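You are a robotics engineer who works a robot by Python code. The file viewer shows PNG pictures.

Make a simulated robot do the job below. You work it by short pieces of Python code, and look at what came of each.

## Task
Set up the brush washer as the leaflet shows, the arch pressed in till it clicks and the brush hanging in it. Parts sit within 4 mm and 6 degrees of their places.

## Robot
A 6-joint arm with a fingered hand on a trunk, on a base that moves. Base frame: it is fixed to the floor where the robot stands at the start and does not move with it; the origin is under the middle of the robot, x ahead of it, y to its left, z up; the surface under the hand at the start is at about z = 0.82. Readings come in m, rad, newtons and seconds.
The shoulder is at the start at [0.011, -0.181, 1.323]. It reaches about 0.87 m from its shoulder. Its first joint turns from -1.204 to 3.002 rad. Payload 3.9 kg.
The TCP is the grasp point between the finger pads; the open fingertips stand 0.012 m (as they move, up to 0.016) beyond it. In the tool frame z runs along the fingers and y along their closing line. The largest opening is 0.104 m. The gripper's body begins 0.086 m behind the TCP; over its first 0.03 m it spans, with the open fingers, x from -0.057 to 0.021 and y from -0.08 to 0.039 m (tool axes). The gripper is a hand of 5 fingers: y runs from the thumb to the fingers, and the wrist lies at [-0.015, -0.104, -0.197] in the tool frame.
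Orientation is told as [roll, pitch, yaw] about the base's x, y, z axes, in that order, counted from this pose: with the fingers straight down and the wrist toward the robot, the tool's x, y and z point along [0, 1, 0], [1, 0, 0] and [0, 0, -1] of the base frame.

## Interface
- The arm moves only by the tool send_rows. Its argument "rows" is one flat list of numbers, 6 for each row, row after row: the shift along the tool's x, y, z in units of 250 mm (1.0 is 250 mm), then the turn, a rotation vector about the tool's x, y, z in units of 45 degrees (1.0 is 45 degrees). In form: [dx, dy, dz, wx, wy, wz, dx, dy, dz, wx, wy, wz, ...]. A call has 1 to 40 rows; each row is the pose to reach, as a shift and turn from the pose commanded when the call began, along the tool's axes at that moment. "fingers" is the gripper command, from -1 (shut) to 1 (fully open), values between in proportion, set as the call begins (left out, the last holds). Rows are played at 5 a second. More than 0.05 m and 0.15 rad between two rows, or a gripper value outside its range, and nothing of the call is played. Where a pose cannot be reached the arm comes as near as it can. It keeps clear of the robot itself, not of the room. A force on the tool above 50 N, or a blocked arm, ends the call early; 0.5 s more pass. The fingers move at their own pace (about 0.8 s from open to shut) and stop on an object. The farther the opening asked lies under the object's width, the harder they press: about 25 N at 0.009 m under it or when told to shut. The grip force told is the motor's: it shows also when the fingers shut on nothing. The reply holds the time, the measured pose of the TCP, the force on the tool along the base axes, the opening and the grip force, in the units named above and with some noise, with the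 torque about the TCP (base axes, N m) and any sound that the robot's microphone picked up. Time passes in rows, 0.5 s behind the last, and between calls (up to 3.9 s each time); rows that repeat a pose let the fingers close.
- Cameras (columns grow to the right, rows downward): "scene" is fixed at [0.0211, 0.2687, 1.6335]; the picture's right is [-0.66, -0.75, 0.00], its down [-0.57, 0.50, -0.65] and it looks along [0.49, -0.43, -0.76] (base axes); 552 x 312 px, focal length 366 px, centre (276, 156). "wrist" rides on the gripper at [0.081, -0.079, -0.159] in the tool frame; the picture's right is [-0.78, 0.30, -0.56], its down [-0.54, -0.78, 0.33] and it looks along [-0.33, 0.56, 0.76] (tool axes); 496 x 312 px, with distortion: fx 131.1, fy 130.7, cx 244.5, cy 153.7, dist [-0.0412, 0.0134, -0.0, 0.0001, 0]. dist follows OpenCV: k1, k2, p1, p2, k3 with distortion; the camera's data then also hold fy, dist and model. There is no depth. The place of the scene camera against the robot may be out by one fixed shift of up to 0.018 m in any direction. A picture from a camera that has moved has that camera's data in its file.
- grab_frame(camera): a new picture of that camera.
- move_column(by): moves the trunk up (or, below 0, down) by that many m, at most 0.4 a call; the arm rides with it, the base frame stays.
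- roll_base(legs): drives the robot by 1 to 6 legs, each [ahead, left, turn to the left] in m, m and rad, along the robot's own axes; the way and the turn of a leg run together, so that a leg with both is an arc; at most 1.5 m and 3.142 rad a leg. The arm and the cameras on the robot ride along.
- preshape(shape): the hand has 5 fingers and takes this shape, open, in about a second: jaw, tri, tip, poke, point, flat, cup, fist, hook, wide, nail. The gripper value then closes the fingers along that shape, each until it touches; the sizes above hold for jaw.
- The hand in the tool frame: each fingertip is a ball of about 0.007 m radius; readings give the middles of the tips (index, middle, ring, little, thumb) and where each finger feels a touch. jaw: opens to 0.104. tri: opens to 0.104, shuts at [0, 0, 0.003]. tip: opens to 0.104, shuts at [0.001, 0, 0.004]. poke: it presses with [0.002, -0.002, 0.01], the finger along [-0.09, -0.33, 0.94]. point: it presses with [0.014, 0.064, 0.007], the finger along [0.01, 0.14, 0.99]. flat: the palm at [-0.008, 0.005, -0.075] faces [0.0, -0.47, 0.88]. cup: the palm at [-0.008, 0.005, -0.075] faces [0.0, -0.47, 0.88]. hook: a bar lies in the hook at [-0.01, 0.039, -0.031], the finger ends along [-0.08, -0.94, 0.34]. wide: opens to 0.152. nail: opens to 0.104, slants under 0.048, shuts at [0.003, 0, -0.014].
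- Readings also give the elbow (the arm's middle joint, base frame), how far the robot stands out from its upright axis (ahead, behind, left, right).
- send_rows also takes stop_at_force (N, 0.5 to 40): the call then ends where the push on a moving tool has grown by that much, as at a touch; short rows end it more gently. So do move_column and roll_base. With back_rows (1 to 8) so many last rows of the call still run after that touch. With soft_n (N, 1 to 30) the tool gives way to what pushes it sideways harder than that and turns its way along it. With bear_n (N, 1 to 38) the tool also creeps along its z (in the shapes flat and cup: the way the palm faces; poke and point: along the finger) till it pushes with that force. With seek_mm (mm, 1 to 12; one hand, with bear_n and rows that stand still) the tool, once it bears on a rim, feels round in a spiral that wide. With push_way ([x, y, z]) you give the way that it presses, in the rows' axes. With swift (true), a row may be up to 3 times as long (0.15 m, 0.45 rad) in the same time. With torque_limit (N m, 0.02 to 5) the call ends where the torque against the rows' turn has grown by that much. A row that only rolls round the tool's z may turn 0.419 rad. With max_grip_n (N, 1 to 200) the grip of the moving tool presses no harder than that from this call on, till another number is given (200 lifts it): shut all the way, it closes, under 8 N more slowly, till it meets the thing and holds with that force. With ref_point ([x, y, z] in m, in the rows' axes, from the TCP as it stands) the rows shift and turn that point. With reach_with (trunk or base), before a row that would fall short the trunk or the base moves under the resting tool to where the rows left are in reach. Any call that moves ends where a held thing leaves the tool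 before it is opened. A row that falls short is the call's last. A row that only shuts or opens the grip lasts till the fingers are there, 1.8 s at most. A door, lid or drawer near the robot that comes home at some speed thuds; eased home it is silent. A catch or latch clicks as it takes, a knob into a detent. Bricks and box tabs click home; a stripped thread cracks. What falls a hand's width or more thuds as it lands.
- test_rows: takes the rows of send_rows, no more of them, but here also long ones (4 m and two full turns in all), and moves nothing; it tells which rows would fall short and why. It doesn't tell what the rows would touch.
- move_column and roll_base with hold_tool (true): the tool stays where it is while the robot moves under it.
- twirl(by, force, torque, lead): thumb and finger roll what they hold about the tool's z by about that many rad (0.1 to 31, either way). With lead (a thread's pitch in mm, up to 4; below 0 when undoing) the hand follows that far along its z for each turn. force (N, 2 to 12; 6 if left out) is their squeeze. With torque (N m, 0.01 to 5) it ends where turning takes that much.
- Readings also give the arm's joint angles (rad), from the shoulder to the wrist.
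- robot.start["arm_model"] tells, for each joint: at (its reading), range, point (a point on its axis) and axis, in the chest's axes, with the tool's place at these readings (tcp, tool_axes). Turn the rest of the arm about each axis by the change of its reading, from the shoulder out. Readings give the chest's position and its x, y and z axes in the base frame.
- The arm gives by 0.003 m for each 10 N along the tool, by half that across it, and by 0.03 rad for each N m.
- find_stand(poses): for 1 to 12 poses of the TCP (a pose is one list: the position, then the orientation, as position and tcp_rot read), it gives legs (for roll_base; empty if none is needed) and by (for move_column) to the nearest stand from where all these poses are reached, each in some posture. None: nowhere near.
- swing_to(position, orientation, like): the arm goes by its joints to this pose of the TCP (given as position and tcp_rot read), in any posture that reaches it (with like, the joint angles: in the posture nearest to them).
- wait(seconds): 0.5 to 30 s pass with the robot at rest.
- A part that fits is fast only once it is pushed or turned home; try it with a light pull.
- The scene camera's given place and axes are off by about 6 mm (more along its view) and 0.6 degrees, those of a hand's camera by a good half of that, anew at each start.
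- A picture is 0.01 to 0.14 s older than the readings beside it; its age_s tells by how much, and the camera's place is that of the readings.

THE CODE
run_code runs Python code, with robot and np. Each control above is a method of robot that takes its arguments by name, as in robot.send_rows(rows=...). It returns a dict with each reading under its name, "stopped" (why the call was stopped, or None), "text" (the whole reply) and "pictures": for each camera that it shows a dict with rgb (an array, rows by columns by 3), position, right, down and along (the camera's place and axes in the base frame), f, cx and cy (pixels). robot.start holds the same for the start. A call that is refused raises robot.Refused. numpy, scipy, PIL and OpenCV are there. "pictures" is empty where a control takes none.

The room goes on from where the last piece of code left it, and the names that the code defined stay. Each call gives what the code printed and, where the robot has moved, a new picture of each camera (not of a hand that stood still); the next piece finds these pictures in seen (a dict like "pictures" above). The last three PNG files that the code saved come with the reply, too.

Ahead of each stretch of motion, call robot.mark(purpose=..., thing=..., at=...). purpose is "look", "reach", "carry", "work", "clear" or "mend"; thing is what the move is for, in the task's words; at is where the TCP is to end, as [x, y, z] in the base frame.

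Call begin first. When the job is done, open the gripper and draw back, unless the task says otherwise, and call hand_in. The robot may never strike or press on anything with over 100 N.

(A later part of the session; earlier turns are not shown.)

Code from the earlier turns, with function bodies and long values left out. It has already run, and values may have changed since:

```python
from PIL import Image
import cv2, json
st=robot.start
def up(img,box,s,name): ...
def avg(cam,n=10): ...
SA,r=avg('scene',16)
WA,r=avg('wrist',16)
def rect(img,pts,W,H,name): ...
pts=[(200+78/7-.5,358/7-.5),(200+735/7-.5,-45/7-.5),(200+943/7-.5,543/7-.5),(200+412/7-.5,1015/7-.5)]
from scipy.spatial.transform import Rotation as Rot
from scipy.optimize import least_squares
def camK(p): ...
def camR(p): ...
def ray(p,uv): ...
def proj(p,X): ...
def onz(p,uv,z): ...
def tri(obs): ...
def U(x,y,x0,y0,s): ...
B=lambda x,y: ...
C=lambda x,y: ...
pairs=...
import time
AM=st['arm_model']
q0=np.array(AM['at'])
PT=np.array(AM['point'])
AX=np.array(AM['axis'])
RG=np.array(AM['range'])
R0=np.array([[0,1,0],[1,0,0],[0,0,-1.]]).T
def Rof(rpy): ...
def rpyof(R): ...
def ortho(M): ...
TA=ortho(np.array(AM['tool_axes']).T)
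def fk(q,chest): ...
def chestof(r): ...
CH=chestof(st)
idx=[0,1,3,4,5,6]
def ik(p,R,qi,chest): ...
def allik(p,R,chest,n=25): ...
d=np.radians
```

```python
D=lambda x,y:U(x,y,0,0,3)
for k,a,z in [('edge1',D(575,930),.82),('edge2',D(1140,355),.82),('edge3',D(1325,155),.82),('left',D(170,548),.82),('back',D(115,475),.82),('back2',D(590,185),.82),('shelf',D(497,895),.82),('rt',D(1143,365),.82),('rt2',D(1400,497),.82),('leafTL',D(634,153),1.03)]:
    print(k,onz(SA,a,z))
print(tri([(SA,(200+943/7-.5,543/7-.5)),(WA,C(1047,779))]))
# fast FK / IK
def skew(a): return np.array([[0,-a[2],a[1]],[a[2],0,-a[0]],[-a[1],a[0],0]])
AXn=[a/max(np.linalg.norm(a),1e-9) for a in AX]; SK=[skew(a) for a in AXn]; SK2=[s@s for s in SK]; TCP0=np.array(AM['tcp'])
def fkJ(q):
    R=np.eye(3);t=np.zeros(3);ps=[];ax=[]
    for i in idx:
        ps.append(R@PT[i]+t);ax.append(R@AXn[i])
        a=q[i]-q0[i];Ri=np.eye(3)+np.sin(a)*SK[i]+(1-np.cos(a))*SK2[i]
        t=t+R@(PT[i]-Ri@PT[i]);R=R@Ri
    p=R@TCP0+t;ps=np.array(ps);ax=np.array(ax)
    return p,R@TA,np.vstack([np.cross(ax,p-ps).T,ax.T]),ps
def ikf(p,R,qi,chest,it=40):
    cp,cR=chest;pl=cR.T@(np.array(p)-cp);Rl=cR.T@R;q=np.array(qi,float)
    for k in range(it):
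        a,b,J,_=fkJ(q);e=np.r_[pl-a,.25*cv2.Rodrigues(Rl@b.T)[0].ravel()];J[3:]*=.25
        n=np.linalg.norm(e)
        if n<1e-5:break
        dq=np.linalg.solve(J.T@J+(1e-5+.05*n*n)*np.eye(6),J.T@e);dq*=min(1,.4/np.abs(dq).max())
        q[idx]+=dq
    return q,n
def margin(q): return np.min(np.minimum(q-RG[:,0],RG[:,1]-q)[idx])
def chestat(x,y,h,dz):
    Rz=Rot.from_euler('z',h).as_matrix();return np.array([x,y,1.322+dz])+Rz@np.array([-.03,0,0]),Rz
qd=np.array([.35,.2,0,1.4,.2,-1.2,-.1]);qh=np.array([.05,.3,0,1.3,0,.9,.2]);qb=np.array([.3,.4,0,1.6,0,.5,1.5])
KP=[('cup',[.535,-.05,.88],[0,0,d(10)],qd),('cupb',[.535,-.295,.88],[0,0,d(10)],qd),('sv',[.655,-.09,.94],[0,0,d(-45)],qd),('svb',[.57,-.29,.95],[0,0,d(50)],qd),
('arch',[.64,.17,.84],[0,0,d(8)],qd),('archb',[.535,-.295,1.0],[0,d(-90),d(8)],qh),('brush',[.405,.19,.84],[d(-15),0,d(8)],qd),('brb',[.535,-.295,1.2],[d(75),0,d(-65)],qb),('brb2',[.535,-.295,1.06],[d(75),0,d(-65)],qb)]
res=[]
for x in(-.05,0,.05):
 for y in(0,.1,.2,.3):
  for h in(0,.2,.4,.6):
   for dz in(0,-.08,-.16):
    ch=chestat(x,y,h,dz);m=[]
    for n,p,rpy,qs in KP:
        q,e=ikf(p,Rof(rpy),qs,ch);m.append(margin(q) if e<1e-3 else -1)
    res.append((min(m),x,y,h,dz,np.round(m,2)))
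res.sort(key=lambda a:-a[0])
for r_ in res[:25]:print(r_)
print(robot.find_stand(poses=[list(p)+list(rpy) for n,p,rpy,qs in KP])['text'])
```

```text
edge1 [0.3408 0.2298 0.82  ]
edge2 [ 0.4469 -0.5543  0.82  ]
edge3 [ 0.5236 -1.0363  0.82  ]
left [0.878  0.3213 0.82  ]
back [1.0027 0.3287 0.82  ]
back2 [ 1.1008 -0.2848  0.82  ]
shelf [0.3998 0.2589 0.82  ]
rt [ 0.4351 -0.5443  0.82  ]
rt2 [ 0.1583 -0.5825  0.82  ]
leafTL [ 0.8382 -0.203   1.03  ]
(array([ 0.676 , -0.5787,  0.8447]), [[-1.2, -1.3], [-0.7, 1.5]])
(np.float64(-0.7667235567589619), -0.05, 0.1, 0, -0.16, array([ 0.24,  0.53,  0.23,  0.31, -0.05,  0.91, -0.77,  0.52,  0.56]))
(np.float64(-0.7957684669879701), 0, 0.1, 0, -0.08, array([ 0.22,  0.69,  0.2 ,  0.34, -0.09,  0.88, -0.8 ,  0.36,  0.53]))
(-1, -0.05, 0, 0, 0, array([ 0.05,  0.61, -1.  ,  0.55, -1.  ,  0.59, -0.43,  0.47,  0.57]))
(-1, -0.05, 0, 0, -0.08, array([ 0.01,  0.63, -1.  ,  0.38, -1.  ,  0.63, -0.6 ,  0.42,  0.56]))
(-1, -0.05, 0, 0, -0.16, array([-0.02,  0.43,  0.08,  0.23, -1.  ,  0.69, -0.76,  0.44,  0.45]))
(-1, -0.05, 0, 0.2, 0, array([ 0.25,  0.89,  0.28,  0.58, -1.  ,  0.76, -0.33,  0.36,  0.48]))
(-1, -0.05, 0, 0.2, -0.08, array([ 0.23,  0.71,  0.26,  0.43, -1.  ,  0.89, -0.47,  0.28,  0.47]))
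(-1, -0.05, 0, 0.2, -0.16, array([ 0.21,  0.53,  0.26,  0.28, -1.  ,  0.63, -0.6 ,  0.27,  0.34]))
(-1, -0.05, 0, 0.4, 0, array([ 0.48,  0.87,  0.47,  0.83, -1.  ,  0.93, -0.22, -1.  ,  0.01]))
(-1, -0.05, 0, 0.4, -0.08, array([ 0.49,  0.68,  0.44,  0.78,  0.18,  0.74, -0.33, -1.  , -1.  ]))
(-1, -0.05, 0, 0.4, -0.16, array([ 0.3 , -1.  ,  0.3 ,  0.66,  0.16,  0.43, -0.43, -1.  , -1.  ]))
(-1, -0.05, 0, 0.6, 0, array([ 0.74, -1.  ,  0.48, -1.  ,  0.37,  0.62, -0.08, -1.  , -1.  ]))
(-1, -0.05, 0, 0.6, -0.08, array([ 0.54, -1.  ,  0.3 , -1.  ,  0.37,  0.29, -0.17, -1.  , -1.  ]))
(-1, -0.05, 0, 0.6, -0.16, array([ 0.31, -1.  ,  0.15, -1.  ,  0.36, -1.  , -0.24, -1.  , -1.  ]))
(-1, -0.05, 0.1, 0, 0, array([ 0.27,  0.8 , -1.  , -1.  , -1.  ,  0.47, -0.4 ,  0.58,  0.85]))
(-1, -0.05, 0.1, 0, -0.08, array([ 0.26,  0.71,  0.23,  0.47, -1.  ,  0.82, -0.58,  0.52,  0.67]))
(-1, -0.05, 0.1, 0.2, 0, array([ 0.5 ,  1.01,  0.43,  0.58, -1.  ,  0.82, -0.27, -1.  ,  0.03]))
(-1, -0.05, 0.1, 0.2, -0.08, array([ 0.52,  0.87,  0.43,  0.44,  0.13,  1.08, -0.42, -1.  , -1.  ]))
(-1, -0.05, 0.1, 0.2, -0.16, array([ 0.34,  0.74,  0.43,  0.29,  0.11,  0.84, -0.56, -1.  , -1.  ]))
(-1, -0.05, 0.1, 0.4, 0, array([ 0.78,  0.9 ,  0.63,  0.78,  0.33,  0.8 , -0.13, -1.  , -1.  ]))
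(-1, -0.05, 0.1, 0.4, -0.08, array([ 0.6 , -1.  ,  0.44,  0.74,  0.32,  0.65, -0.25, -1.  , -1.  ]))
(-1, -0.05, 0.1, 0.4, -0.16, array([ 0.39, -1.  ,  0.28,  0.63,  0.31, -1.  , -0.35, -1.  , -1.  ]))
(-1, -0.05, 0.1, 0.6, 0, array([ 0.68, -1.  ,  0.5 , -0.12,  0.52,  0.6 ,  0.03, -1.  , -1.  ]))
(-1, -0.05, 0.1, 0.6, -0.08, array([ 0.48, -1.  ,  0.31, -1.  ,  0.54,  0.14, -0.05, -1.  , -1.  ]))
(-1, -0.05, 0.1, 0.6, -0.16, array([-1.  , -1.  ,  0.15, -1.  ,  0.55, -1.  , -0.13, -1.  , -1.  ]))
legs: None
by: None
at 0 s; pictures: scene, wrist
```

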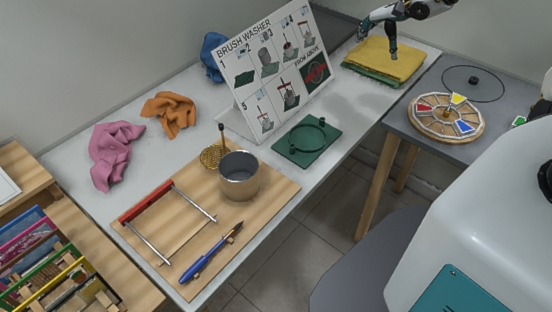

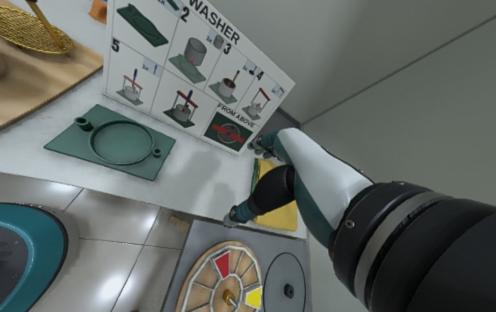

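```python
Rz=lambda a:Rot.from_euler('z',a).as_matrix(); Ry=lambda a:Rot.from_euler('y',a).as_matrix(); Rx=lambda a:Rot.from_euler('x',a).as_matrix()
def mg(p,R,qs,ch):
    q,e=ikf(p,R,qs,ch,25);return (margin(q) if e<1e-3 else -1),q
def evalstand(x,y,h,dz,verbose=False):
    ch=chestat(x,y,h,dz);o={}
    o['cup']=max((mg([.535,-.05,.88],Rz(d(a))@R0,qd,ch)[0],a) for a in(-20,0,20))
    o['cupb']=max((mg([.535,-.295,.88],Rz(d(a))@R0,qd,ch)[0],a) for a in(-20,0,20))
    o['sv']=max((min(mg([.655,-.09,.94],Rz(d(a))@R0,qd,ch)[0],mg([.57,-.29,1.03],Rz(d(a+95))@R0,qd,ch)[0],mg([.57,-.29,.94],Rz(d(a+95))@R0,qd,ch)[0]),a) for a in(-85,-65,-45))
    o['arch']=(mg([.64,.17,.84],Rz(d(8))@R0,qd,ch)[0],0)
    o['archb']=(min(mg([.535,-.295,z],Rz(d(8))@Ry(d(-90))@R0,qh,ch)[0] for z in(1.0,1.1)),0)
    o['br']=max((mg([.405,.19,.84],Rz(d(8))@Ry(d(a))@Rx(d(-15))@R0,qd,ch)[0],a) for a in(0,20))
    o['brb']=max((min(mg([.535,-.295,z],Rz(d(a))@Rx(d(75))@R0,qb,ch)[0] for z in(1.06,1.21)),a) for a in(-70,-90,-110))
    return o
t0=time.time();res=[]
for x in(-.03,.03):
 for y in(0,.1,.2,.3):
  for h in(0,.2,.4,.6,.8):
   for dz in(0.03,-.04):
    o=evalstand(x,y,h,dz);res.append((round(min(v[0] for v in o.values()),2),x,y,h,dz,{k:(round(float(v[0]),2),v[1]) for k,v in o.items()}))
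res.sort(key=lambda a:-a[0]);print(time.time()-t0)
for r_ in res[:25]:print(*r_)
```

```text
17.023367643356323
-0.21 -0.03 0 0.4 -0.04 {'cup': (0.53, 20), 'cupb': (0.72, 20), 'sv': (0.46, -45), 'arch': (0.17, 0), 'archb': (0.42, 0), 'br': (-0.21, 20), 'brb': (-0.16, -110)}
-0.28 -0.03 0.1 0.2 -0.04 {'cup': (0.56, 20), 'cupb': (0.96, 20), 'sv': (0.4, -65), 'arch': (0.13, 0), 'archb': (0.83, 0), 'br': (-0.28, 20), 'brb': (0.03, -110)}
-0.31 0.03 0.1 0.2 0.03 {'cup': (0.53, 20), 'cupb': (0.97, 20), 'sv': (0.4, -45), 'arch': (0.09, 0), 'archb': (0.74, 0), 'br': (-0.31, 20), 'brb': (-0.06, -110)}
-0.39 -0.03 0.2 0.2 -0.04 {'cup': (0.74, 20), 'cupb': (1.08, 0), 'sv': (0.54, -65), 'arch': (0.28, 0), 'archb': (0.67, 0), 'br': (-0.12, 20), 'brb': (-0.39, -110)}
-0.43 0.03 0.1 0 0.03 {'cup': (0.29, 20), 'cupb': (0.9, 20), 'sv': (0.21, -45), 'arch': (-0.04, 0), 'archb': (0.77, 0), 'br': (-0.43, 20), 'brb': (0.34, -70)}
-0.44 0.03 0.1 0.2 -0.04 {'cup': (0.56, 20), 'cupb': (0.79, 20), 'sv': (0.41, -45), 'arch': (0.05, 0), 'archb': (0.46, 0), 'br': (-0.44, 20), 'brb': (-0.22, -110)}
-0.44 0.03 0.2 0 -0.04 {'cup': (0.6, 20), 'cupb': (0.92, 0), 'sv': (0.35, -65), 'arch': (0.04, 0), 'archb': (0.81, 0), 'br': (-0.44, 20), 'brb': (-0.19, -110)}
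-0.49 0.03 0 0.2 -0.04 {'cup': (0.19, 20), 'cupb': (0.62, 20), 'sv': (0.2, -45), 'arch': (-0.07, 0), 'archb': (0.44, 0), 'br': (-0.49, 20), 'brb': (0.06, -110)}
-0.51 -0.03 0.1 0.4 0.03 {'cup': (0.81, 20), 'cupb': (0.91, -20), 'sv': (0.65, -45), 'arch': (0.31, 0), 'archb': (0.59, 0), 'br': (-0.05, 20), 'brb': (-0.51, -110)}
-0.59 0.03 0.1 0 -0.04 {'cup': (0.28, 20), 'cupb': (0.79, 0), 'sv': (0.19, -45), 'arch': (-0.11, 0), 'archb': (0.81, 0), 'br': (-0.59, 20), 'brb': (0.22, -110)}
-1 -0.03 0 0 0.03 {'cup': (0.09, 20), 'cupb': (0.65, 20), 'sv': (-1.0, -45), 'arch': (-1.0, 0), 'archb': (0.58, 0), 'br': (-0.36, 20), 'brb': (0.44, -70)}
-1 -0.03 0 0 -0.04 {'cup': (0.05, 20), 'cupb': (0.68, 20), 'sv': (0.08, -45), 'arch': (-1.0, 0), 'archb': (0.62, 0), 'br': (-0.46, 20), 'brb': (0.37, -70)}
-1 -0.03 0 0.2 0.03 {'cup': (0.28, 20), 'cupb': (0.92, 20), 'sv': (0.27, -45), 'arch': (-1.0, 0), 'archb': (0.74, 0), 'br': (-0.26, 20), 'brb': (0.31, -110)}
-1 -0.03 0 0.2 -0.04 {'cup': (0.26, 20), 'cupb': (0.82, 20), 'sv': (0.25, -45), 'arch': (-1.0, 0), 'archb': (0.63, 0), 'br': (-0.35, 20), 'brb': (0.24, -70)}
-1 -0.03 0 0.4 0.03 {'cup': (0.51, 20), 'cupb': (0.9, 20), 'sv': (0.46, -45), 'arch': (-1.0, 0), 'archb': (0.68, 0), 'br': (-0.14, 20), 'brb': (-0.06, -110)}
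-1 -0.03 0 0.6 0.03 {'cup': (0.74, 20), 'cupb': (0.56, -20), 'sv': (-1.0, -45), 'arch': (0.36, 0), 'archb': (0.27, 0), 'br': (0.0, 20), 'brb': (-0.68, -110)}
-1 -0.03 0 0.6 -0.04 {'cup': (0.57, 0), 'cupb': (-1.0, 20), 'sv': (-1.0, -45), 'arch': (0.35, 0), 'archb': (-1.0, 0), 'br': (-0.05, 20), 'brb': (-1.0, -70)}
-1 -0.03 0 0.8 0.03 {'cup': (0.66, 0), 'cupb': (-1.0, 20), 'sv': (-1.0, -45), 'arch': (0.54, 0), 'archb': (-0.12, 0), 'br': (0.16, 20), 'brb': (-1.0, -70)}
-1 -0.03 0 0.8 -0.04 {'cup': (0.45, 0), 'cupb': (-1.0, 20), 'sv': (-1.0, -45), 'arch': (0.56, 0), 'archb': (-1.0, 0), 'br': (0.13, 20), 'brb': (-1.0, -70)}
-1 -0.03 0.1 0 0.03 {'cup': (0.31, 20), 'cupb': (0.83, 20), 'sv': (-1.0, -45), 'arch': (-1.0, 0), 'archb': (-1.0, 0), 'br': (-0.31, 20), 'brb': (0.54, -70)}
-1 -0.03 0.1 0 -0.04 {'cup': (0.3, 20), 'cupb': (0.81, 0), 'sv': (0.23, -45), 'arch': (-1.0, 0), 'archb': (0.8, 0), 'br': (-0.42, 20), 'brb': (0.54, -90)}
-1 -0.03 0.1 0.2 0.03 {'cup': (0.54, 20), 'cupb': (1.05, 0), 'sv': (0.43, -45), 'arch': (-1.0, 0), 'archb': (0.69, 0), 'br': (-0.19, 20), 'brb': (0.12, -110)}
-1 -0.03 0.1 0.4 -0.04 {'cup': (0.65, 0), 'cupb': (0.63, -20), 'sv': (0.47, -45), 'arch': (0.3, 0), 'archb': (-1.0, 0), 'br': (-0.12, 20), 'brb': (-1.0, -70)}
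-1 -0.03 0.1 0.6 0.03 {'cup': (0.71, -20), 'cupb': (-1.0, 20), 'sv': (-1.0, -45), 'arch': (0.5, 0), 'archb': (0.13, 0), 'br': (0.12, 20), 'brb': (-1.0, -70)}
-1 -0.03 0.1 0.6 -0.04 {'cup': (0.52, 20), 'cupb': (-1.0, 20), 'sv': (-1.0, -45), 'arch': (0.51, 0), 'archb': (-1.0, 0), 'br': (0.07, 20), 'brb': (-1.0, -70)}
at 0 s; pictures: none, as the robot has not moved
```

```python
BL=onz(WA,C(362,470),.825);BR=onz(WA,C(1047,779),.825);print(BL,BR)
u=(BR-BL)/np.linalg.norm(BR-BL);n_=np.cross([0,0,1],u)
f=lambda x:(proj(WA,BR+x[0]*n_+np.array([0,0,x[1]]))[0]-C(1325,415))
s=least_squares(f,[.1,.28]);print(s.x,s.fun,BR+s.x[0]*n_+[0,0,s.x[1]],BL+s.x[0]*n_+[0,0,s.x[1]])
print(proj(SA,BL+s.x[0]*n_+[0,0,s.x[1]]),D(634,153))
q=q0.copy()
for y in np.arange(-.5,0,.05):
    q,e=ikf([.506,y,1.066],R0,q,CH);print(round(y,2),np.round(q,2),round(e,4))
print(allik(np.array([.506,-.513,1.066]),R0,CH,40))
ch1=chestat(0,.09,.35,0)
print(allik(np.array([.506,-.513,1.066]),R0,ch1,40))
print(evalstand(0,.09,.35,0),evalstand(0,.15,.25,0),sep='\n')
```

```text
[ 0.619  -0.1733  0.825 ] [ 0.6964 -0.5864  0.825 ]
[0.1479 0.2623] [ 0. -0.] [ 0.8418 -0.5592  1.0873] [ 0.7644 -0.1461  1.0873]
[[206.1432  51.6334]] (210.83333333333334, 50.5)
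-0.5 [-0.68  2.14  0.    1.67  1.71 -0.2   0.43] 0.0
-0.45 [-0.66  2.1   0.    1.81  1.15 -0.25  0.97] 0.0
-0.4 [-0.68  2.14  0.    1.89  0.83 -0.28  1.35] 0.0
-0.35 [-0.71  2.24  0.    1.96  0.58 -0.3   1.69] 0.0
-0.3 [-0.74  2.37  0.    2.    0.4  -0.32  2.  ] 0.0
-0.25 [-0.77  2.54  0.    2.03  0.26 -0.34  2.3 ] 0.0
-0.2 [-0.78  2.73  0.    2.04  0.16 -0.35  2.59] 0.0
-0.15 [-0.79  2.94  0.    2.03  0.08 -0.33  2.87] 0.0
-0.1 [-0.78  3.16  0.    1.99 -0.01 -0.28  3.16] 0.0
-0.05 [-0.77  3.37  0.    1.9  -0.19 -0.18  3.55] 0.0
[array([ 0.4753,  1.047 ,  0.    ,  1.1983, -2.0055,  1.2231,  2.7999]), array([ 0.4194,  0.9316,  0.    ,  1.5844,  0.929 , -1.3491,  0.0112]), array([-0.707 ,  2.1837,  0.    ,  1.604 ,  2.0475, -0.1973,  0.1391])]
[]
{'cup': (np.float64(0.6608265074482933), 20), 'cupb': (np.float64(0.8059729135209976), -20), 'sv': (np.float64(0.5216874577506541), -45), 'arch': (np.float64(0.21788296743262484), 0), 'archb': (np.float64(0.4145533334745196), 0), 'br': (np.float64(-0.1952554068551498), 20), 'brb': (np.float64(-0.4829914773537114), -110)}
{'cup': (np.float64(0.7261836402566608), 20), 'cupb': (np.float64(1.0819671348572608), 20), 'sv': (np.float64(0.5721547528456612), -45), 'arch': (np.float64(0.2218432354240489), 0), 'archb': (np.float64(0.6840039659787744), 0), 'br': (np.float64(-0.19009973128942464), 20), 'brb': (np.float64(-0.4551032421486507), -110)}
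at 0 s; pictures: none, as the robot has not moved
```

```python
def leafclear(P):
    P=np.atleast_2d(P);nn=np.array([.1479,0,.2623]);L=np.linalg.norm(nn)
    e2=(0.1479*n_+np.array([0,0,.2623]))/L
    a=np.clip((P-BL)@u,0,.42);b=np.clip((P-BL)@e2,0,L)
    return np.linalg.norm(P-(BL+a[:,None]*u+b[:,None]*e2),axis=1).min()
HB=np.array([[x,y,z] for x in(-.058,.024) for y in(-.07,.075) for z in(.011,-.129)]+[[.081,-.079,-.159]])
def simswing(qa,qb_,ch,n=11):
    for s in np.linspace(0,1,n):
        q=qa+(qb_-qa)*s;p,R,pts=fk(q,ch);H=p+HB@R.T
        print(round(s,1),np.round(p,3),'z',np.round(R[:,2],2),'leaf',round(leafclear(H),3),'minz',round(H[:,2].min(),3),'elbow',np.round(pts[3],2))
ch1=chestat(-.01,.11,.3,0)
print(evalstand(-.01,.11,.3,0))
for tgt in([.50,-.20,1.06],[.52,-.10,1.03]):
    qt,e=ikf(tgt,Rz(d(10))@R0,qd,ch1);print(qt,e)
    simswing(q0,qt,ch1)
qt,e=ikf([.45,-.35,1.06],R0,qd,CH);print(qt,e)
simswing(q0,qt,CH)
```

```text
{'cup': (np.float64(0.72744713917078), 20), 'cupb': (np.float64(0.9779335922422169), 20), 'sv': (np.float64(0.5541104518923126), -45), 'arch': (np.float64(0.2148445151849946), 0), 'archb': (np.float64(0.6013573337063438), 0), 'br': (np.float64(-0.186037896063507), 20), 'brb': (np.float64(-0.34057773378226663), -110)}
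[-0.3078  1.579   0.      2.1588  1.0382 -0.8669  0.8182] 0.07927894381509012
0.0 [ 0.621 -0.223  1.073] z [ 0.01 -0.   -1.  ] leaf 0.052 minz 1.061 elbow [ 0.26 -0.28  1.45]
0.1 [ 0.601 -0.22   1.063] z [-0.04  0.   -1.  ] leaf 0.062 minz 1.048 elbow [ 0.25 -0.29  1.44]
0.2 [ 0.583 -0.215  1.055] z [-0.09  0.01 -1.  ] leaf 0.072 minz 1.036 elbow [ 0.24 -0.31  1.43]
0.3 [ 0.566 -0.209  1.048] z [-0.12  0.01 -0.99] leaf 0.081 minz 1.026 elbow [ 0.23 -0.32  1.42]
0.4 [ 0.551 -0.201  1.043] z [-0.15  0.02 -0.99] leaf 0.089 minz 1.018 elbow [ 0.22 -0.33  1.41]
0.5 [ 0.538 -0.192  1.039] z [-0.16  0.02 -0.99] leaf 0.097 minz 1.013 elbow [ 0.21 -0.34  1.39]
0.6 [ 0.527 -0.182  1.038] z [-0.17  0.01 -0.99] leaf 0.103 minz 1.011 elbow [ 0.2  -0.34  1.38]
0.7 [ 0.518 -0.171  1.038] z [-0.17  0.01 -0.99] leaf 0.11 minz 1.012 elbow [ 0.2  -0.35  1.37]
0.8 [ 0.511 -0.159  1.04 ] z [-0.16  0.01 -0.99] leaf 0.115 minz 1.015 elbow [ 0.19 -0.36  1.35]
0.9 [ 0.505 -0.147  1.045] z [-0.14  0.01 -0.99] leaf 0.121 minz 1.021 elbow [ 0.18 -0.36  1.34]
1.0 [ 0.502 -0.135  1.051] z [-0.11  0.01 -0.99] leaf 0.127 minz 1.03 elbow [ 0.18 -0.36  1.32]
[ 0.1037  0.7089  0.      2.1413  0.528  -1.5178  0.4677] 6.235188145245872e-09
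0.0 [ 0.621 -0.223  1.073] z [ 0.01 -0.   -1.  ] leaf 0.052 minz 1.061 elbow [ 0.26 -0.28  1.45]
0.1 [ 0.591 -0.239  1.055] z [-0.05 -0.01 -1.  ] leaf 0.07 minz 1.04 elbow [ 0.24 -0.31  1.42]
0.2 [ 0.565 -0.246  1.037] z [-0.1  -0.01 -0.99] leaf 0.084 minz 1.018 elbow [ 0.21 -0.34  1.39]
0.3 [ 0.543 -0.245  1.021] z [-0.13 -0.01 -0.99] leaf 0.092 minz 0.998 elbow [ 0.19 -0.35  1.36]
0.4 [ 0.528 -0.236  1.006] z [-0.15 -0.02 -0.99] leaf 0.096 minz 0.983 elbow [ 0.17 -0.36  1.31]
0.5 [ 0.519 -0.221  0.996] z [-0.15 -0.02 -0.99] leaf 0.097 minz 0.973 elbow [ 0.16 -0.36  1.27]
0.6 [ 0.514 -0.201  0.991] z [-0.13 -0.03 -0.99] leaf 0.095 minz 0.969 elbow [ 0.15 -0.36  1.23]
0.7 [ 0.514 -0.177  0.991] z [-0.11 -0.03 -0.99] leaf 0.093 minz 0.972 elbow [ 0.15 -0.34  1.18]
0.8 [ 0.516 -0.152  0.998] z [-0.07 -0.03 -1.  ] leaf 0.093 minz 0.981 elbow [ 0.15 -0.32  1.14]
0.9 [ 0.519 -0.126  1.011] z [-0.04 -0.02 -1.  ] leaf 0.097 minz 0.997 elbow [ 0.16 -0.28  1.11]
1.0 [ 0.52 -0.1   1.03] z [-0. -0. -1.] leaf 0.108 minz 1.019 elbow [ 0.17 -0.25  1.08]
[ 0.1792  0.7626  0.      2.1671  0.6635 -1.5582  0.3985] 1.230365838894777e-08
0.0 [ 0.505 -0.508  1.068] z [-0. -0. -1.] leaf 0.197 minz 1.057 elbow [ 0.15 -0.46  1.44]
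0.1 [ 0.472 -0.512  1.054] z [-0.06  0.02 -1.  ] leaf 0.218 minz 1.038 elbow [ 0.11 -0.48  1.42]
0.2 [ 0.446 -0.509  1.04 ] z [-0.1   0.03 -0.99] leaf 0.232 minz 1.02 elbow [ 0.08 -0.5   1.39]
0.3 [ 0.427 -0.499  1.027] z [-0.13  0.04 -0.99] leaf 0.24 minz 1.004 elbow [ 0.06 -0.51  1.36]
0.4 [ 0.416 -0.485  1.016] z [-0.15  0.04 -0.99] leaf 0.242 minz 0.992 elbow [ 0.04 -0.51  1.32]
0.5 [ 0.412 -0.466  1.01 ] z [-0.15  0.04 -0.99] leaf 0.239 minz 0.985 elbow [ 0.03 -0.51  1.28]
0.6 [ 0.414 -0.445  1.008] z [-0.14  0.03 -0.99] leaf 0.233 minz 0.984 elbow [ 0.03 -0.5   1.24]
0.7 [ 0.421 -0.422  1.012] z [-0.12  0.02 -0.99] leaf 0.226 minz 0.991 elbow [ 0.03 -0.49  1.19]
0.8 [ 0.431 -0.398  1.022] z [-0.08  0.01 -1.  ] leaf 0.219 minz 1.004 elbow [ 0.04 -0.47  1.16]
0.9 [ 0.441 -0.374  1.038] z [-0.04 -0.   -1.  ] leaf 0.215 minz 1.024 elbow [ 0.06 -0.44  1.12]
1.0 [ 0.45 -0.35  1.06] z [-0. -0. -1.] leaf 0.215 minz 1.049 elbow [ 0.08 -0.41  1.09]
at 0 s; pictures: none, as the robot has not moved
```

```python
robot.mark(purpose='reach',thing='cup of the brush washer',at=[.535,-.05,.885])
r=robot.roll_base(legs=[[-.01,.113,.305]]);print(r['text'])
S1,_=avg('scene',8);W1,_=avg('wrist',8)
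for p in(S1,W1):print({k:v for k,v in p.items() if k!='rgb'})
up(W1['rgb'],(0,0,496,312),3,'a.png')
```

```text
t: 1.2
position: [0.6049, -0.2273, 1.0681]
tcp_rot: [-0.002, 0.005, 0.298]
wrist_force: [-0.2, 0.3, 0.0]
ft_torque: [-0.03, -0.03, 0.0]
grip_width: 0.1036
grasp_force: 0.1
shape: jaw
fingertips: [[0.0065, 0.0581, 0.0028], [-0.0111, 0.0589, 0.0039], [-0.0284, 0.0592, 0.0], [-0.0433, 0.0568, -0.0193], [0.0, -0.0592, 0.0016]]
joint angles: [-0.679, 2.14, 0.0, 1.642, 1.866, -0.215, 0.281]
elbow: [0.2489, -0.288, 1.4454]
trunk travel left (down, up): [-0.425, 0.032]
robot x, y, heading: [-0.0268, 0.1079, 0.3]
stands out: [0.581, 0.299, 0.297, 0.571]
chest position: [-0.0548, 0.1048, 1.3234]
chest axes: [[0.9555, 0.2949, -0.0043], [-0.2949, 0.9555, -0.003], [0.0033, 0.0041, 1.0]]
{'position': array([0.0211, 0.2687, 1.6335]), 'right': array([-0.6632, -0.7485,  0.    ]), 'down': array([-0.5667,  0.5021, -0.6533]), 'along': array([ 0.489 , -0.4332, -0.7571]), 'f': 366.2, 'cx': 276.0, 'cy': 156.0, 'age_s': 0.096}
{'position': array([ 0.5072, -0.1718,  1.2248]), 'right': array([ 0.512 , -0.6533,  0.5577]), 'down': array([-0.5858, -0.7404, -0.3294]), 'along': array([ 0.6282, -0.1581, -0.7619]), 'f': 131.1, 'cx': 244.5, 'cy': 153.7, 'fy': 130.7, 'dist': array([-0.0412,  0.0134, -0.    ,  0.0001,  0.    ]), 'model': 'radial', 'age_s': 0.11}
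at 1 s; pictures: scene, wrist, a.png
```

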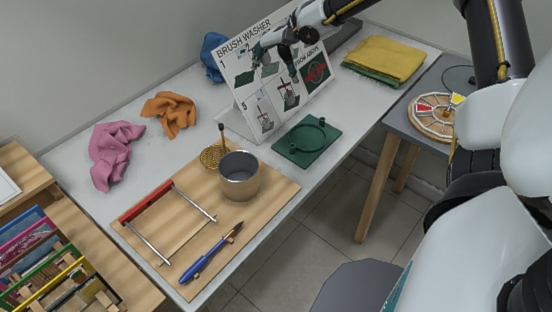

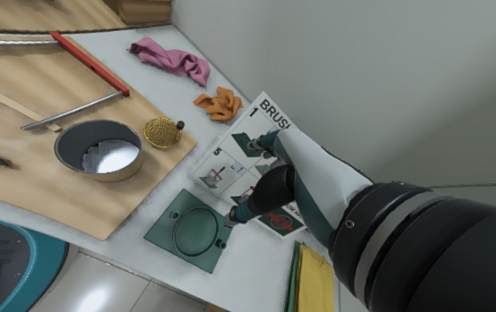

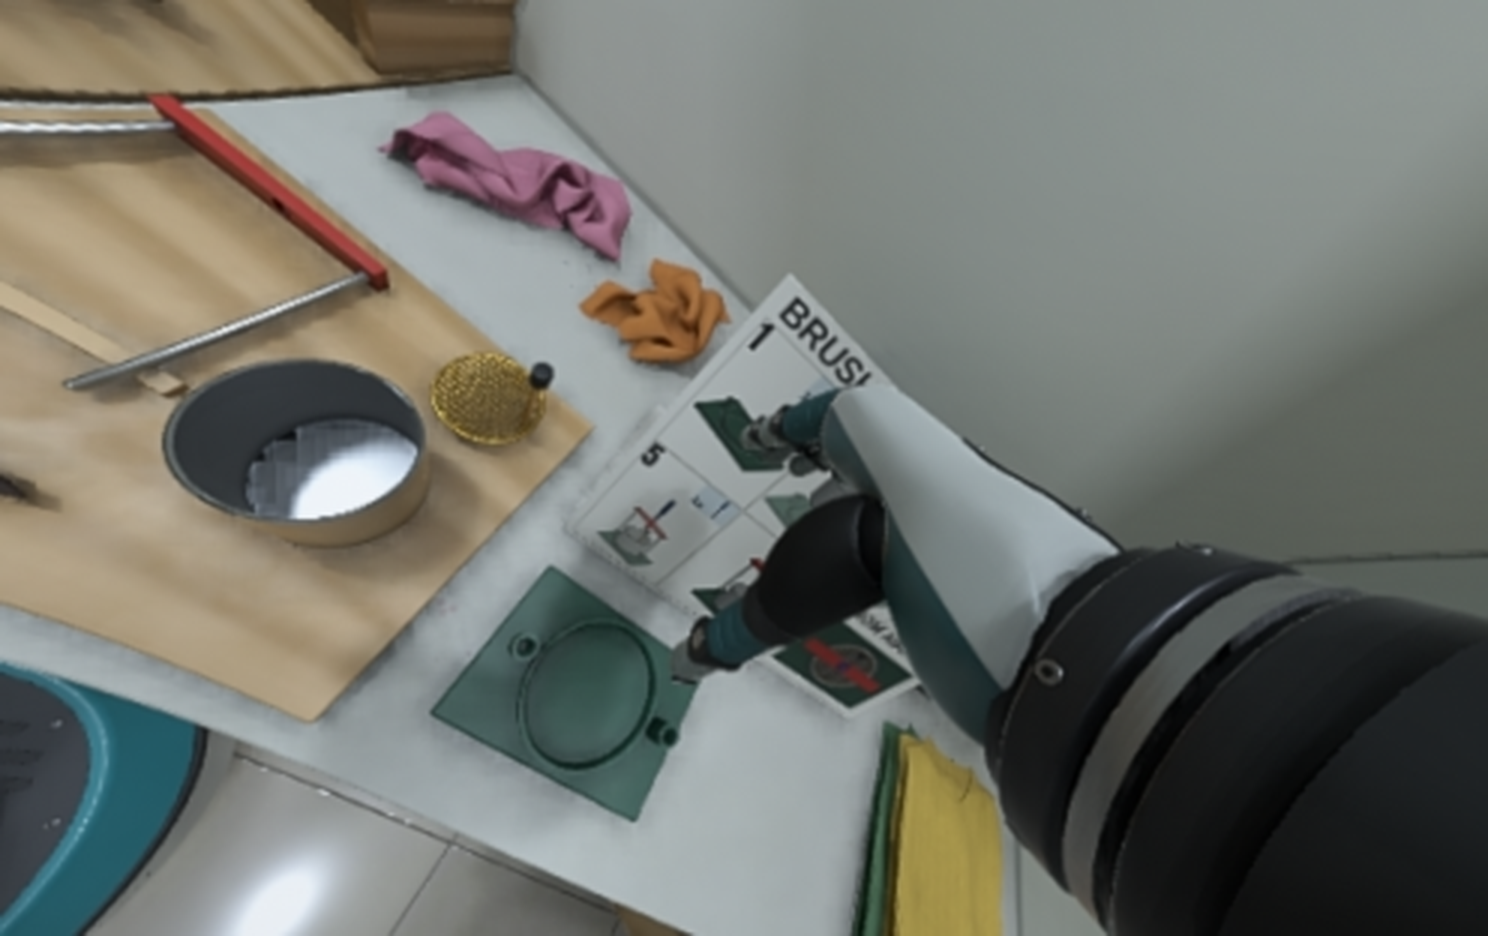

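```python
E=lambda x,y:U(x,y,0,0,3)
VW={'S':SA,'W0':WA,'W1':W1}
OBS={'c_fl':{'S':B(857,187),'W0':C(335,521),'W1':E(551,566)},'c_nl':{'S':B(1023,291),'W0':C(68,738),'W1':E(431,713)},'c_nr':{'S':B(1213,113),'W0':C(617,903),'W1':E(636,821)},'c_fr':{'S':B(1048,20),'W0':C(730,703)},
'sockL':{'S':B(961,180),'W0':C(256,603),'W1':E(521,647)},'sockR':{'S':B(1111,43),'W0':C(637,754),'W1':E(670,736)},
'leafTL':{'S':D(634,153),'W1':E(791,273)},'bd_nr':{'S':B(1008,388),'W1':E(312,720)},'bd_fr':{'S':B(620,130),'W1':E(594,427)},
'knob':{'S':U(434,143,185,115,12),'W1':E(541,376)},'legR':{'S':U(893,413,105,170,8),'W1':E(66,385)},'hole':{'S':U(352,265,105,170,8),'W1':E(279,205)}}
def corr(p,x,wrist):
    q=dict(p);R=camR(p);R=ortho(R)
    q['position']=p['position']+R@x[:3];R=R@Rot.from_rotvec(x[3:6]).as_matrix()
    q['right'],q['down'],q['along']=R.T;return q
names=list(OBS)
X0=np.array([tri([(VW[v],uv) for v,uv in OBS[n].items()])[0] for n in names])
def res(x):
    cams={v:corr(p,x[:6] if v=='S' else x[6:12],0) for v,p in VW.items()};P=x[12:].reshape(-1,3);o=[]
    for n,X in zip(names,P):
        for v,uv in OBS[n].items():o+=list((proj(cams[v],X)[0]-uv)/.5)
    return np.r_[o,x[:3]/.01,x[3:6]/.01,x[6:9]/.003,x[9:12]/.005]
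s=least_squares(res,np.r_[np.zeros(12),X0.ravel()],loss='soft_l1');print(s.x[:12],s.cost)
XS,XW=s.x[:6].copy(),s.x[6:12].copy()
for n,X in zip(names,s.x[12:].reshape(-1,3)):print(n,X,[np.round(proj(corr(VW[v],XS if v=='S' else XW,0),X)[0]-uv,1) for v,uv in OBS[n].items()])
Sc=corr(SA,XS,0);W1c=corr(W1,XW,1)
def circ(c,r,n=60):
    a=np.linspace(0,2*np.pi,n,endpoint=False);return np.array(c)+r*np.stack([np.cos(a),np.sin(a),0*a],1)
def fitcirc(obs,x0):
    def f(x):
        o=[]
        for p,pts in obs:
            for uv in pts:o.append(np.linalg.norm(onz(p,uv,x[2])[:2]-x[:2])-x[3])
        return o
    s=least_squares(f,x0);return s.x,np.round(s.fun*1000,1)
A_=lambda x,y:U(x,y,185,115,12)
print(fitcirc([(Sc,[A_(398,620),A_(660,417),A_(893,600),A_(620,808),A_(460,740),A_(790,465),A_(480,485)]),(W1c,[E(164,443),E(305,359),E(428,445),E(300,523),E(205,500),E(205,382),E(390,383)])],[.53,-.05,.9,.05]))
```

```text
[-0.0105  0.0049 -0.0089 -0.001  -0.0067  0.004  -0.0007 -0.0002 -0.0001 -0.0014 -0.0007  0.0038] 6.059164227640483
c_fl [ 0.5877 -0.1869  0.8266] [array([-0.6, -0.5]), array([0. , 0.2]), array([-0.3,  0.2])]
c_nl [ 0.4602 -0.205   0.827 ] [array([0.5, 0.2]), array([ 0.1, -0.6]), array([-0.1,  0.1])]
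c_nr [ 0.4873 -0.3948  0.8233] [array([ 0.1, -0.2]), array([ 0.2, -0. ]), array([-0.5, -0. ])]
c_fr [ 0.6147 -0.3773  0.8236] [array([0., 0.]), array([ 0., -0.])]
sockL [ 0.5267 -0.2167  0.8578] [array([0.1, 0.2]), array([-0.2,  0.1]), array([ 0.9, -0.1])]
sockR [ 0.5483 -0.3631  0.8585] [array([0.1, 0.1]), array([ 0. , -0.1]), array([ 0., -0.])]
leafTL [ 0.7692 -0.1428  1.0864] [array([0. , 0.2]), array([ 0.1, -0.1])]
bd_nr [ 0.4217 -0.1538  0.8214] [array([-0.2,  0. ]), array([0. , 0.1])]
bd_fr [ 0.7185 -0.1094  0.8264] [array([-0.1, -0.1]), array([-0. ,  0.1])]
knob [ 0.6577 -0.0714  0.9352] [array([-0., -0.]), array([-0.,  0.])]
legR [0.4772 0.0867 0.8419] [array([0., 0.]), array([ 0., -0.])]
hole [0.6386 0.1859 0.8427] [array([-0.1, -0.1]), array([-0. ,  0.1])]
(array([ 0.5309, -0.0317,  0.9168,  0.0522]), array([-0.4,  1.7,  0.7,  0.9, -2.1, -2.9, -1.1,  0.1,  0.6,  1.9, -0.2, -0.5,  1.4, -0.1]))
at 1 s; pictures: none, as the robot has not moved
```

```python
cur=r
ch1=chestof(cur);qc=np.array(cur['joint angles'])
HB=np.array([[x,y,z] for x in(-.058,.024) for y in(-.092,.094) for z in(-.006,-.129)]+[[.081,-.079,-.159]])
for yaw in(10,20):
    qt,e=ikf([.531,-.035,1.01],Rz(d(yaw))@R0,qd,ch1,80);print(qt,e)
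    simswing(qc,qt,ch1)
```

```text
[ 0.2909  0.3005  0.      1.9809  0.2126 -1.618   0.2196] 3.940347100548676e-08
0.0 [ 0.603 -0.223  1.072] z [-0.   -0.01 -1.  ] leaf 0.059 minz 1.077 elbow [ 0.25 -0.28  1.45]
0.1 [ 0.574 -0.252  1.054] z [-0.04 -0.02 -1.  ] leaf 0.077 minz 1.056 elbow [ 0.21 -0.32  1.41]
0.2 [ 0.55  -0.266  1.032] z [-0.07 -0.02 -1.  ] leaf 0.088 minz 1.031 elbow [ 0.18 -0.34  1.37]
0.3 [ 0.531 -0.267  1.008] z [-0.08 -0.03 -1.  ] leaf 0.091 minz 1.006 elbow [ 0.16 -0.36  1.32]
0.4 [ 0.521 -0.256  0.987] z [-0.08 -0.04 -1.  ] leaf 0.088 minz 0.984 elbow [ 0.14 -0.36  1.27]
0.5 [ 0.517 -0.235  0.969] z [-0.08 -0.05 -1.  ] leaf 0.079 minz 0.967 elbow [ 0.13 -0.35  1.21]
0.6 [ 0.518 -0.205  0.959] z [-0.06 -0.05 -1.  ] leaf 0.069 minz 0.957 elbow [ 0.13 -0.32  1.16]
0.7 [ 0.523 -0.167  0.957] z [-0.04 -0.05 -1.  ] leaf 0.06 minz 0.958 elbow [ 0.14 -0.28  1.11]
0.8 [ 0.529 -0.126  0.966] z [-0.02 -0.05 -1.  ] leaf 0.057 minz 0.968 elbow [ 0.15 -0.23  1.07]
0.9 [ 0.533 -0.081  0.984] z [-0.   -0.03 -1.  ] leaf 0.077 minz 0.988 elbow [ 0.16 -0.18  1.04]
1.0 [ 0.531 -0.035  1.01 ] z [-0.  0. -1.] leaf 0.114 minz 1.016 elbow [ 0.18 -0.11  1.03]
[ 0.281   0.3849  0.      1.9844  0.3931 -1.5839  0.1166] 1.294736827219348e-07
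0.0 [ 0.603 -0.223  1.072] z [-0.   -0.01 -1.  ] leaf 0.059 minz 1.077 elbow [ 0.25 -0.28  1.45]
0.1 [ 0.574 -0.25   1.055] z [-0.04 -0.01 -1.  ] leaf 0.077 minz 1.057 elbow [ 0.22 -0.32  1.42]
0.2 [ 0.55  -0.263  1.035] z [-0.07 -0.02 -1.  ] leaf 0.088 minz 1.034 elbow [ 0.19 -0.34  1.38]
0.3 [ 0.532 -0.263  1.013] z [-0.09 -0.02 -1.  ] leaf 0.092 minz 1.01 elbow [ 0.16 -0.36  1.33]
0.4 [ 0.52  -0.252  0.992] z [-0.09 -0.03 -1.  ] leaf 0.089 minz 0.989 elbow [ 0.15 -0.36  1.28]
0.5 [ 0.515 -0.23   0.976] z [-0.09 -0.03 -1.  ] leaf 0.081 minz 0.973 elbow [ 0.14 -0.35  1.22]
0.6 [ 0.515 -0.201  0.965] z [-0.07 -0.03 -1.  ] leaf 0.071 minz 0.964 elbow [ 0.13 -0.33  1.17]
0.7 [ 0.519 -0.164  0.963] z [-0.05 -0.03 -1.  ] leaf 0.061 minz 0.963 elbow [ 0.14 -0.29  1.12]
0.8 [ 0.525 -0.124  0.97 ] z [-0.03 -0.03 -1.  ] leaf 0.061 minz 0.972 elbow [ 0.15 -0.25  1.09]
0.9 [ 0.53  -0.08   0.986] z [-0.01 -0.02 -1.  ] leaf 0.087 minz 0.99 elbow [ 0.16 -0.2   1.06]
1.0 [ 0.531 -0.035  1.01 ] z [-0.  0. -1.] leaf 0.125 minz 1.016 elbow [ 0.18 -0.14  1.04]
at 1 s; pictures: none, as the robot has not moved
```

```python
r=robot.preshape(shape='wide');print(r['fingertips'],r['grip_width'])
qt,e=ikf([.531,-.035,1.025],Rz(d(20))@R0,qd,ch1,80)
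r=robot.swing_to(position=[.531,-.035,1.025],orientation=[0,0,d(20)],like=[float(a) for a in qt]);print(r['text']);cur=r
W2,_=avg('wrist',10);S2,_=avg('scene',6)
up(W2['rgb'],(0,0,496,312),3,'a.png')
```

```text
[[0.0055, 0.0816, -0.0139], [-0.0116, 0.0801, -0.0113], [-0.0279, 0.0802, -0.0134], [-0.0442, 0.0717, -0.0325], [-0.0005, -0.0824, -0.0143]] 0.1491
t: 7.6
position: [0.5311, -0.0351, 1.0247]
tcp_rot: [-0.001, 0.002, 0.351]
wrist_force: [-0.1, -0.1, 1.6]
ft_torque: [0.0, -0.01, 0.0]
grip_width: 0.1518
grasp_force: 0.0
shape: wide
fingertips: [[0.0066, 0.0819, -0.0151], [-0.0107, 0.0828, -0.013], [-0.0279, 0.0831, -0.0161], [-0.0461, 0.0785, -0.0384], [0.0003, -0.0836, -0.0151]]
joint angles: [0.323, 0.347, 0.0, 2.019, 0.358, -1.667, 0.108]
elbow: [0.1906, -0.1303, 1.038]
trunk travel left (down, up): [-0.425, 0.032]
robot x, y, heading: [-0.0268, 0.1077, 0.3]
stands out: [0.587, 0.299, 0.297, 0.364]
chest position: [-0.0523, 0.0983, 1.3233]
chest axes: [[0.9556, 0.2945, -0.0041], [-0.2945, 0.9556, 0.0028], [0.0048, -0.0014, 1.0]]
at 8 s; pictures: scene, wrist, a.png
```

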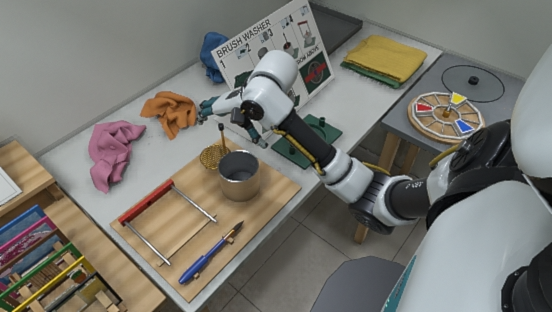

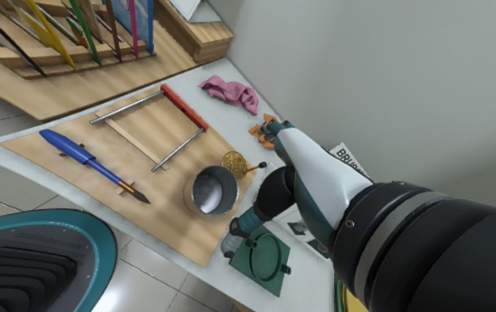

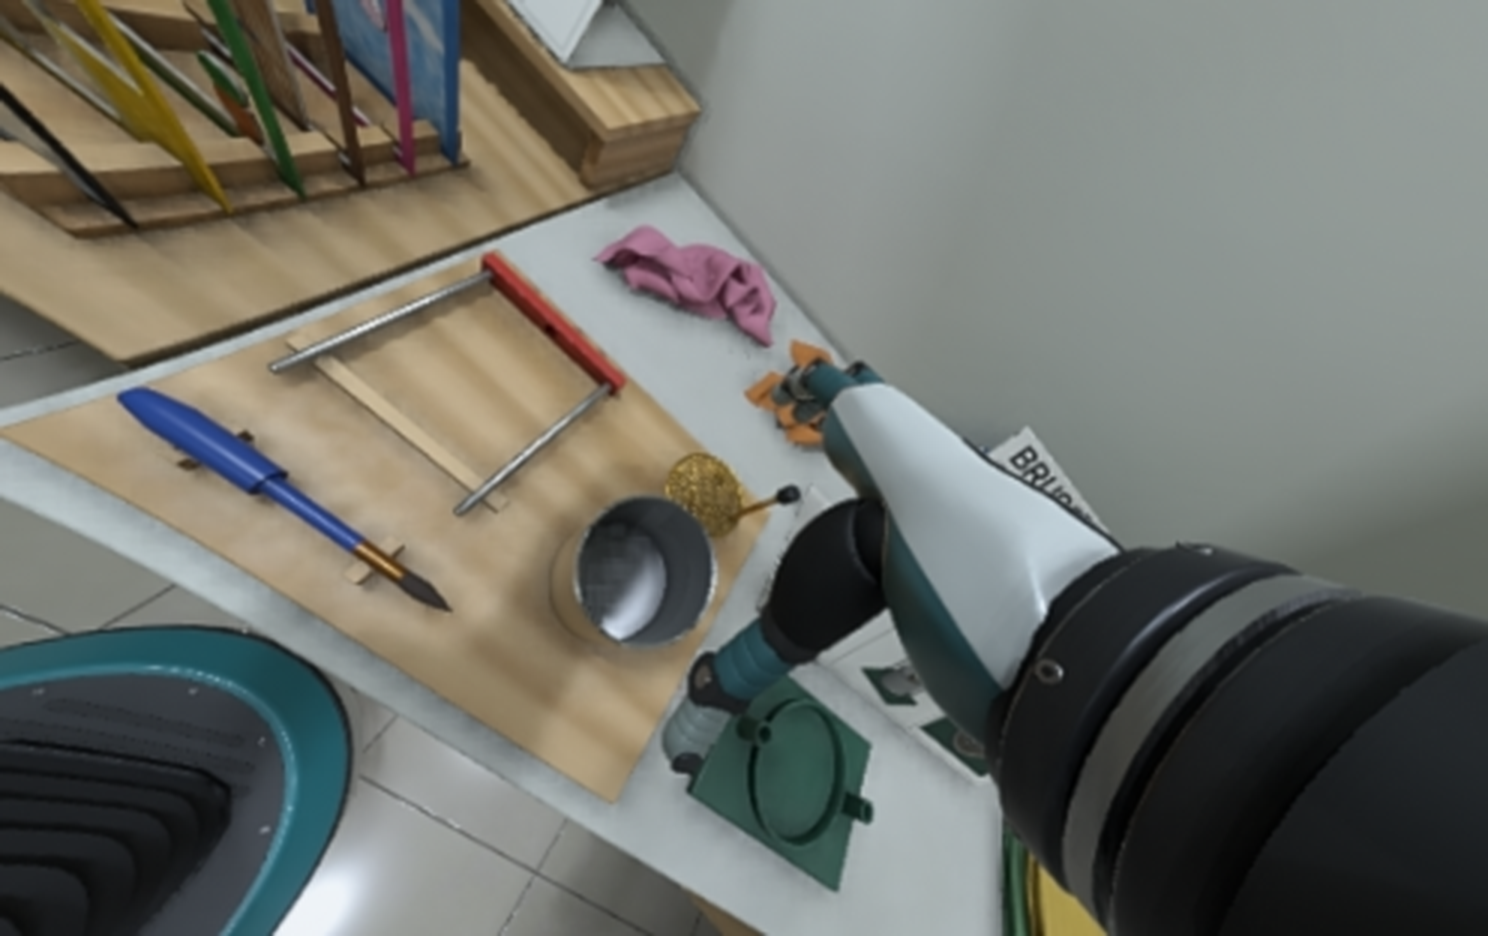

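```python
from scipy.ndimage import map_coordinates, gaussian_filter
VW['W2']=W2
P0=dict(tz=.82,bx=.5375,by=-.291,byaw=.145,ba=.064,bb=.096,bt=.826,rro=.058,rri=.054,rz=.834,sd=.074,sz=.858,sro=.009,sri=.005,
 dx=.545,dy=.068,dyaw=.145,da=.15,db=.2,dt=.825,cx=.531,cy=-.032,cr=.052,cz=.916,
 ax=.645,ay=.186,ayaw=.145,aa=.006,ab=.083,at=.85,lz=.838,lr=.004,ll=.175)
for i,k in enumerate(['s0','s1','s2','s3','s4','s5']):P0[k]=XS[i]
for i,k in enumerate(['w0','w1','w2','w3','w4','w5']):P0[k]=XW[i]
def cam(P,v):
    pre='s' if v[0]=='S' else 'w'
    x=np.array([P[pre+str(i)] for i in range(6)])
    if v+'_0' in P:x=x+np.array([P[v+'_%d'%i] for i in range(6)])
    return corr(VW[v],x,0)
def seg(a,b,n,m=.08):
    s=np.linspace(m,1-m,n)[:,None];p=a+(b-a)*s;return p,np.tile((b-a)/np.linalg.norm(b-a),(n,1))
def arc(c,r,n,a0=0,a1=2*np.pi):
    a=a0+(a1-a0)*(np.arange(n)+.5)/n;return np.array(c)+r*np.stack([np.cos(a),np.sin(a),0*a],1),np.stack([-np.sin(a),np.cos(a),0*a],1)
def slab(cx,cy,yaw,a,b,z0,z1,cp,n):
    R=Rz(yaw);cs=[np.array([cx,cy,0])+R@np.array([sx*a,sy*b,0]) for sx,sy in[(1,1),(-1,1),(-1,-1),(1,-1)]];o=[]
    for i in range(4):
        A,Bb=cs[i],cs[(i+1)%4];nn=np.cross(Bb-A,[0,0,1]);z=z0 if nn@(cp-A)>0 else z1
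        o.append(seg(A+[0,0,z],Bb+[0,0,z],n))
    return o
def cylsil(A,Bb,r,cp,n,m=.08,r2=None):
    ax=(Bb-A)/np.linalg.norm(Bb-A);v=cp-A;v=v-ax*(v@ax);D_=np.linalg.norm(v);v/=D_;w=np.cross(ax,v);o=[];r2=r if r2 is None else r2
    for sg in(1,-1):
        off=v*r/D_+sg*w*np.sqrt(1-(r/D_)**2);o.append(seg(A+r*off,Bb+r2*off,n,m))
    return o
def f_plate(P,cp):return slab(P['bx'],P['by'],P['byaw'],P['ba'],P['bb'],P['tz'],P['bt'],cp,14)
def f_board(P,cp):return slab(P['dx'],P['dy'],P['dyaw'],P['da'],P['db'],P['tz'],P['dt'],cp,30)
def sock(P,s):return np.array([P['bx'],P['by'],P['sz']])+Rz(P['byaw'])@[0,s*P['sd'],0]
def f_ring(P,cp):return [arc([P['bx'],P['by'],P['rz']],P['rri'],40),arc([P['bx'],P['by'],P['rz']],P['rro'],40)]
def f_sock(P,cp):return [arc(sock(P,s),P[k],12) for s in(1,-1) for k in('sri','sro')]
def f_cup(P,cp):return [arc([P['cx'],P['cy'],P['cz']],P['cr'],40),arc([P['cx'],P['cy'],P['dt']],P['cr'],40)]
def f_bar(P,cp):return slab(P['ax'],P['ay'],P['ayaw'],P['aa'],P['ab'],P['dt'],P['at'],cp,14)
def leg(P,s):
    R=Rz(P['ayaw']);A=np.array([P['ax'],P['ay'],P['lz']])+R@[0,s*P['sd'],0];return A,A-R[:,0]*P['ll']
def f_legs(P,cp):return sum([cylsil(*leg(P,s),P['lr'],cp,14,.12) for s in(1,-1)],[])
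def overlay(P,v,fs,box,s,name=None,extra=None):
    c=cam(P,v);x0,y0,x1,y1=box
    im=np.array(Image.fromarray(VW[v]['rgb'][y0:y1,x0:x1]).resize(((x1-x0)*s,(y1-y0)*s),Image.BICUBIC))
    pts=[p for f in fs for p,t in f(P,c['position'])]+([np.atleast_2d(extra)] if extra is not None else [])
    for p in pts:
        for uv in proj(c,p):
            if np.abs(uv).max()<2000:cv2.circle(im,(int(round((uv[0]+.5-x0)*s)),int(round((uv[1]+.5-y0)*s))),2,(255,0,255),-1)
    if name:Image.fromarray(im).save(name)
    return im
ALL=[f_plate,f_board,f_ring,f_sock,f_cup,f_bar,f_legs]
overlay(P0,'S',ALL,(100,100,350,312),5,'a.png');overlay(P0,'W2',ALL,(0,70,300,312),5,'b.png');overlay(P0,'W1',ALL,(0,20,250,290),5,'c.png')
```

```text
at 8 s; pictures: a.png, b.png, c.png
```

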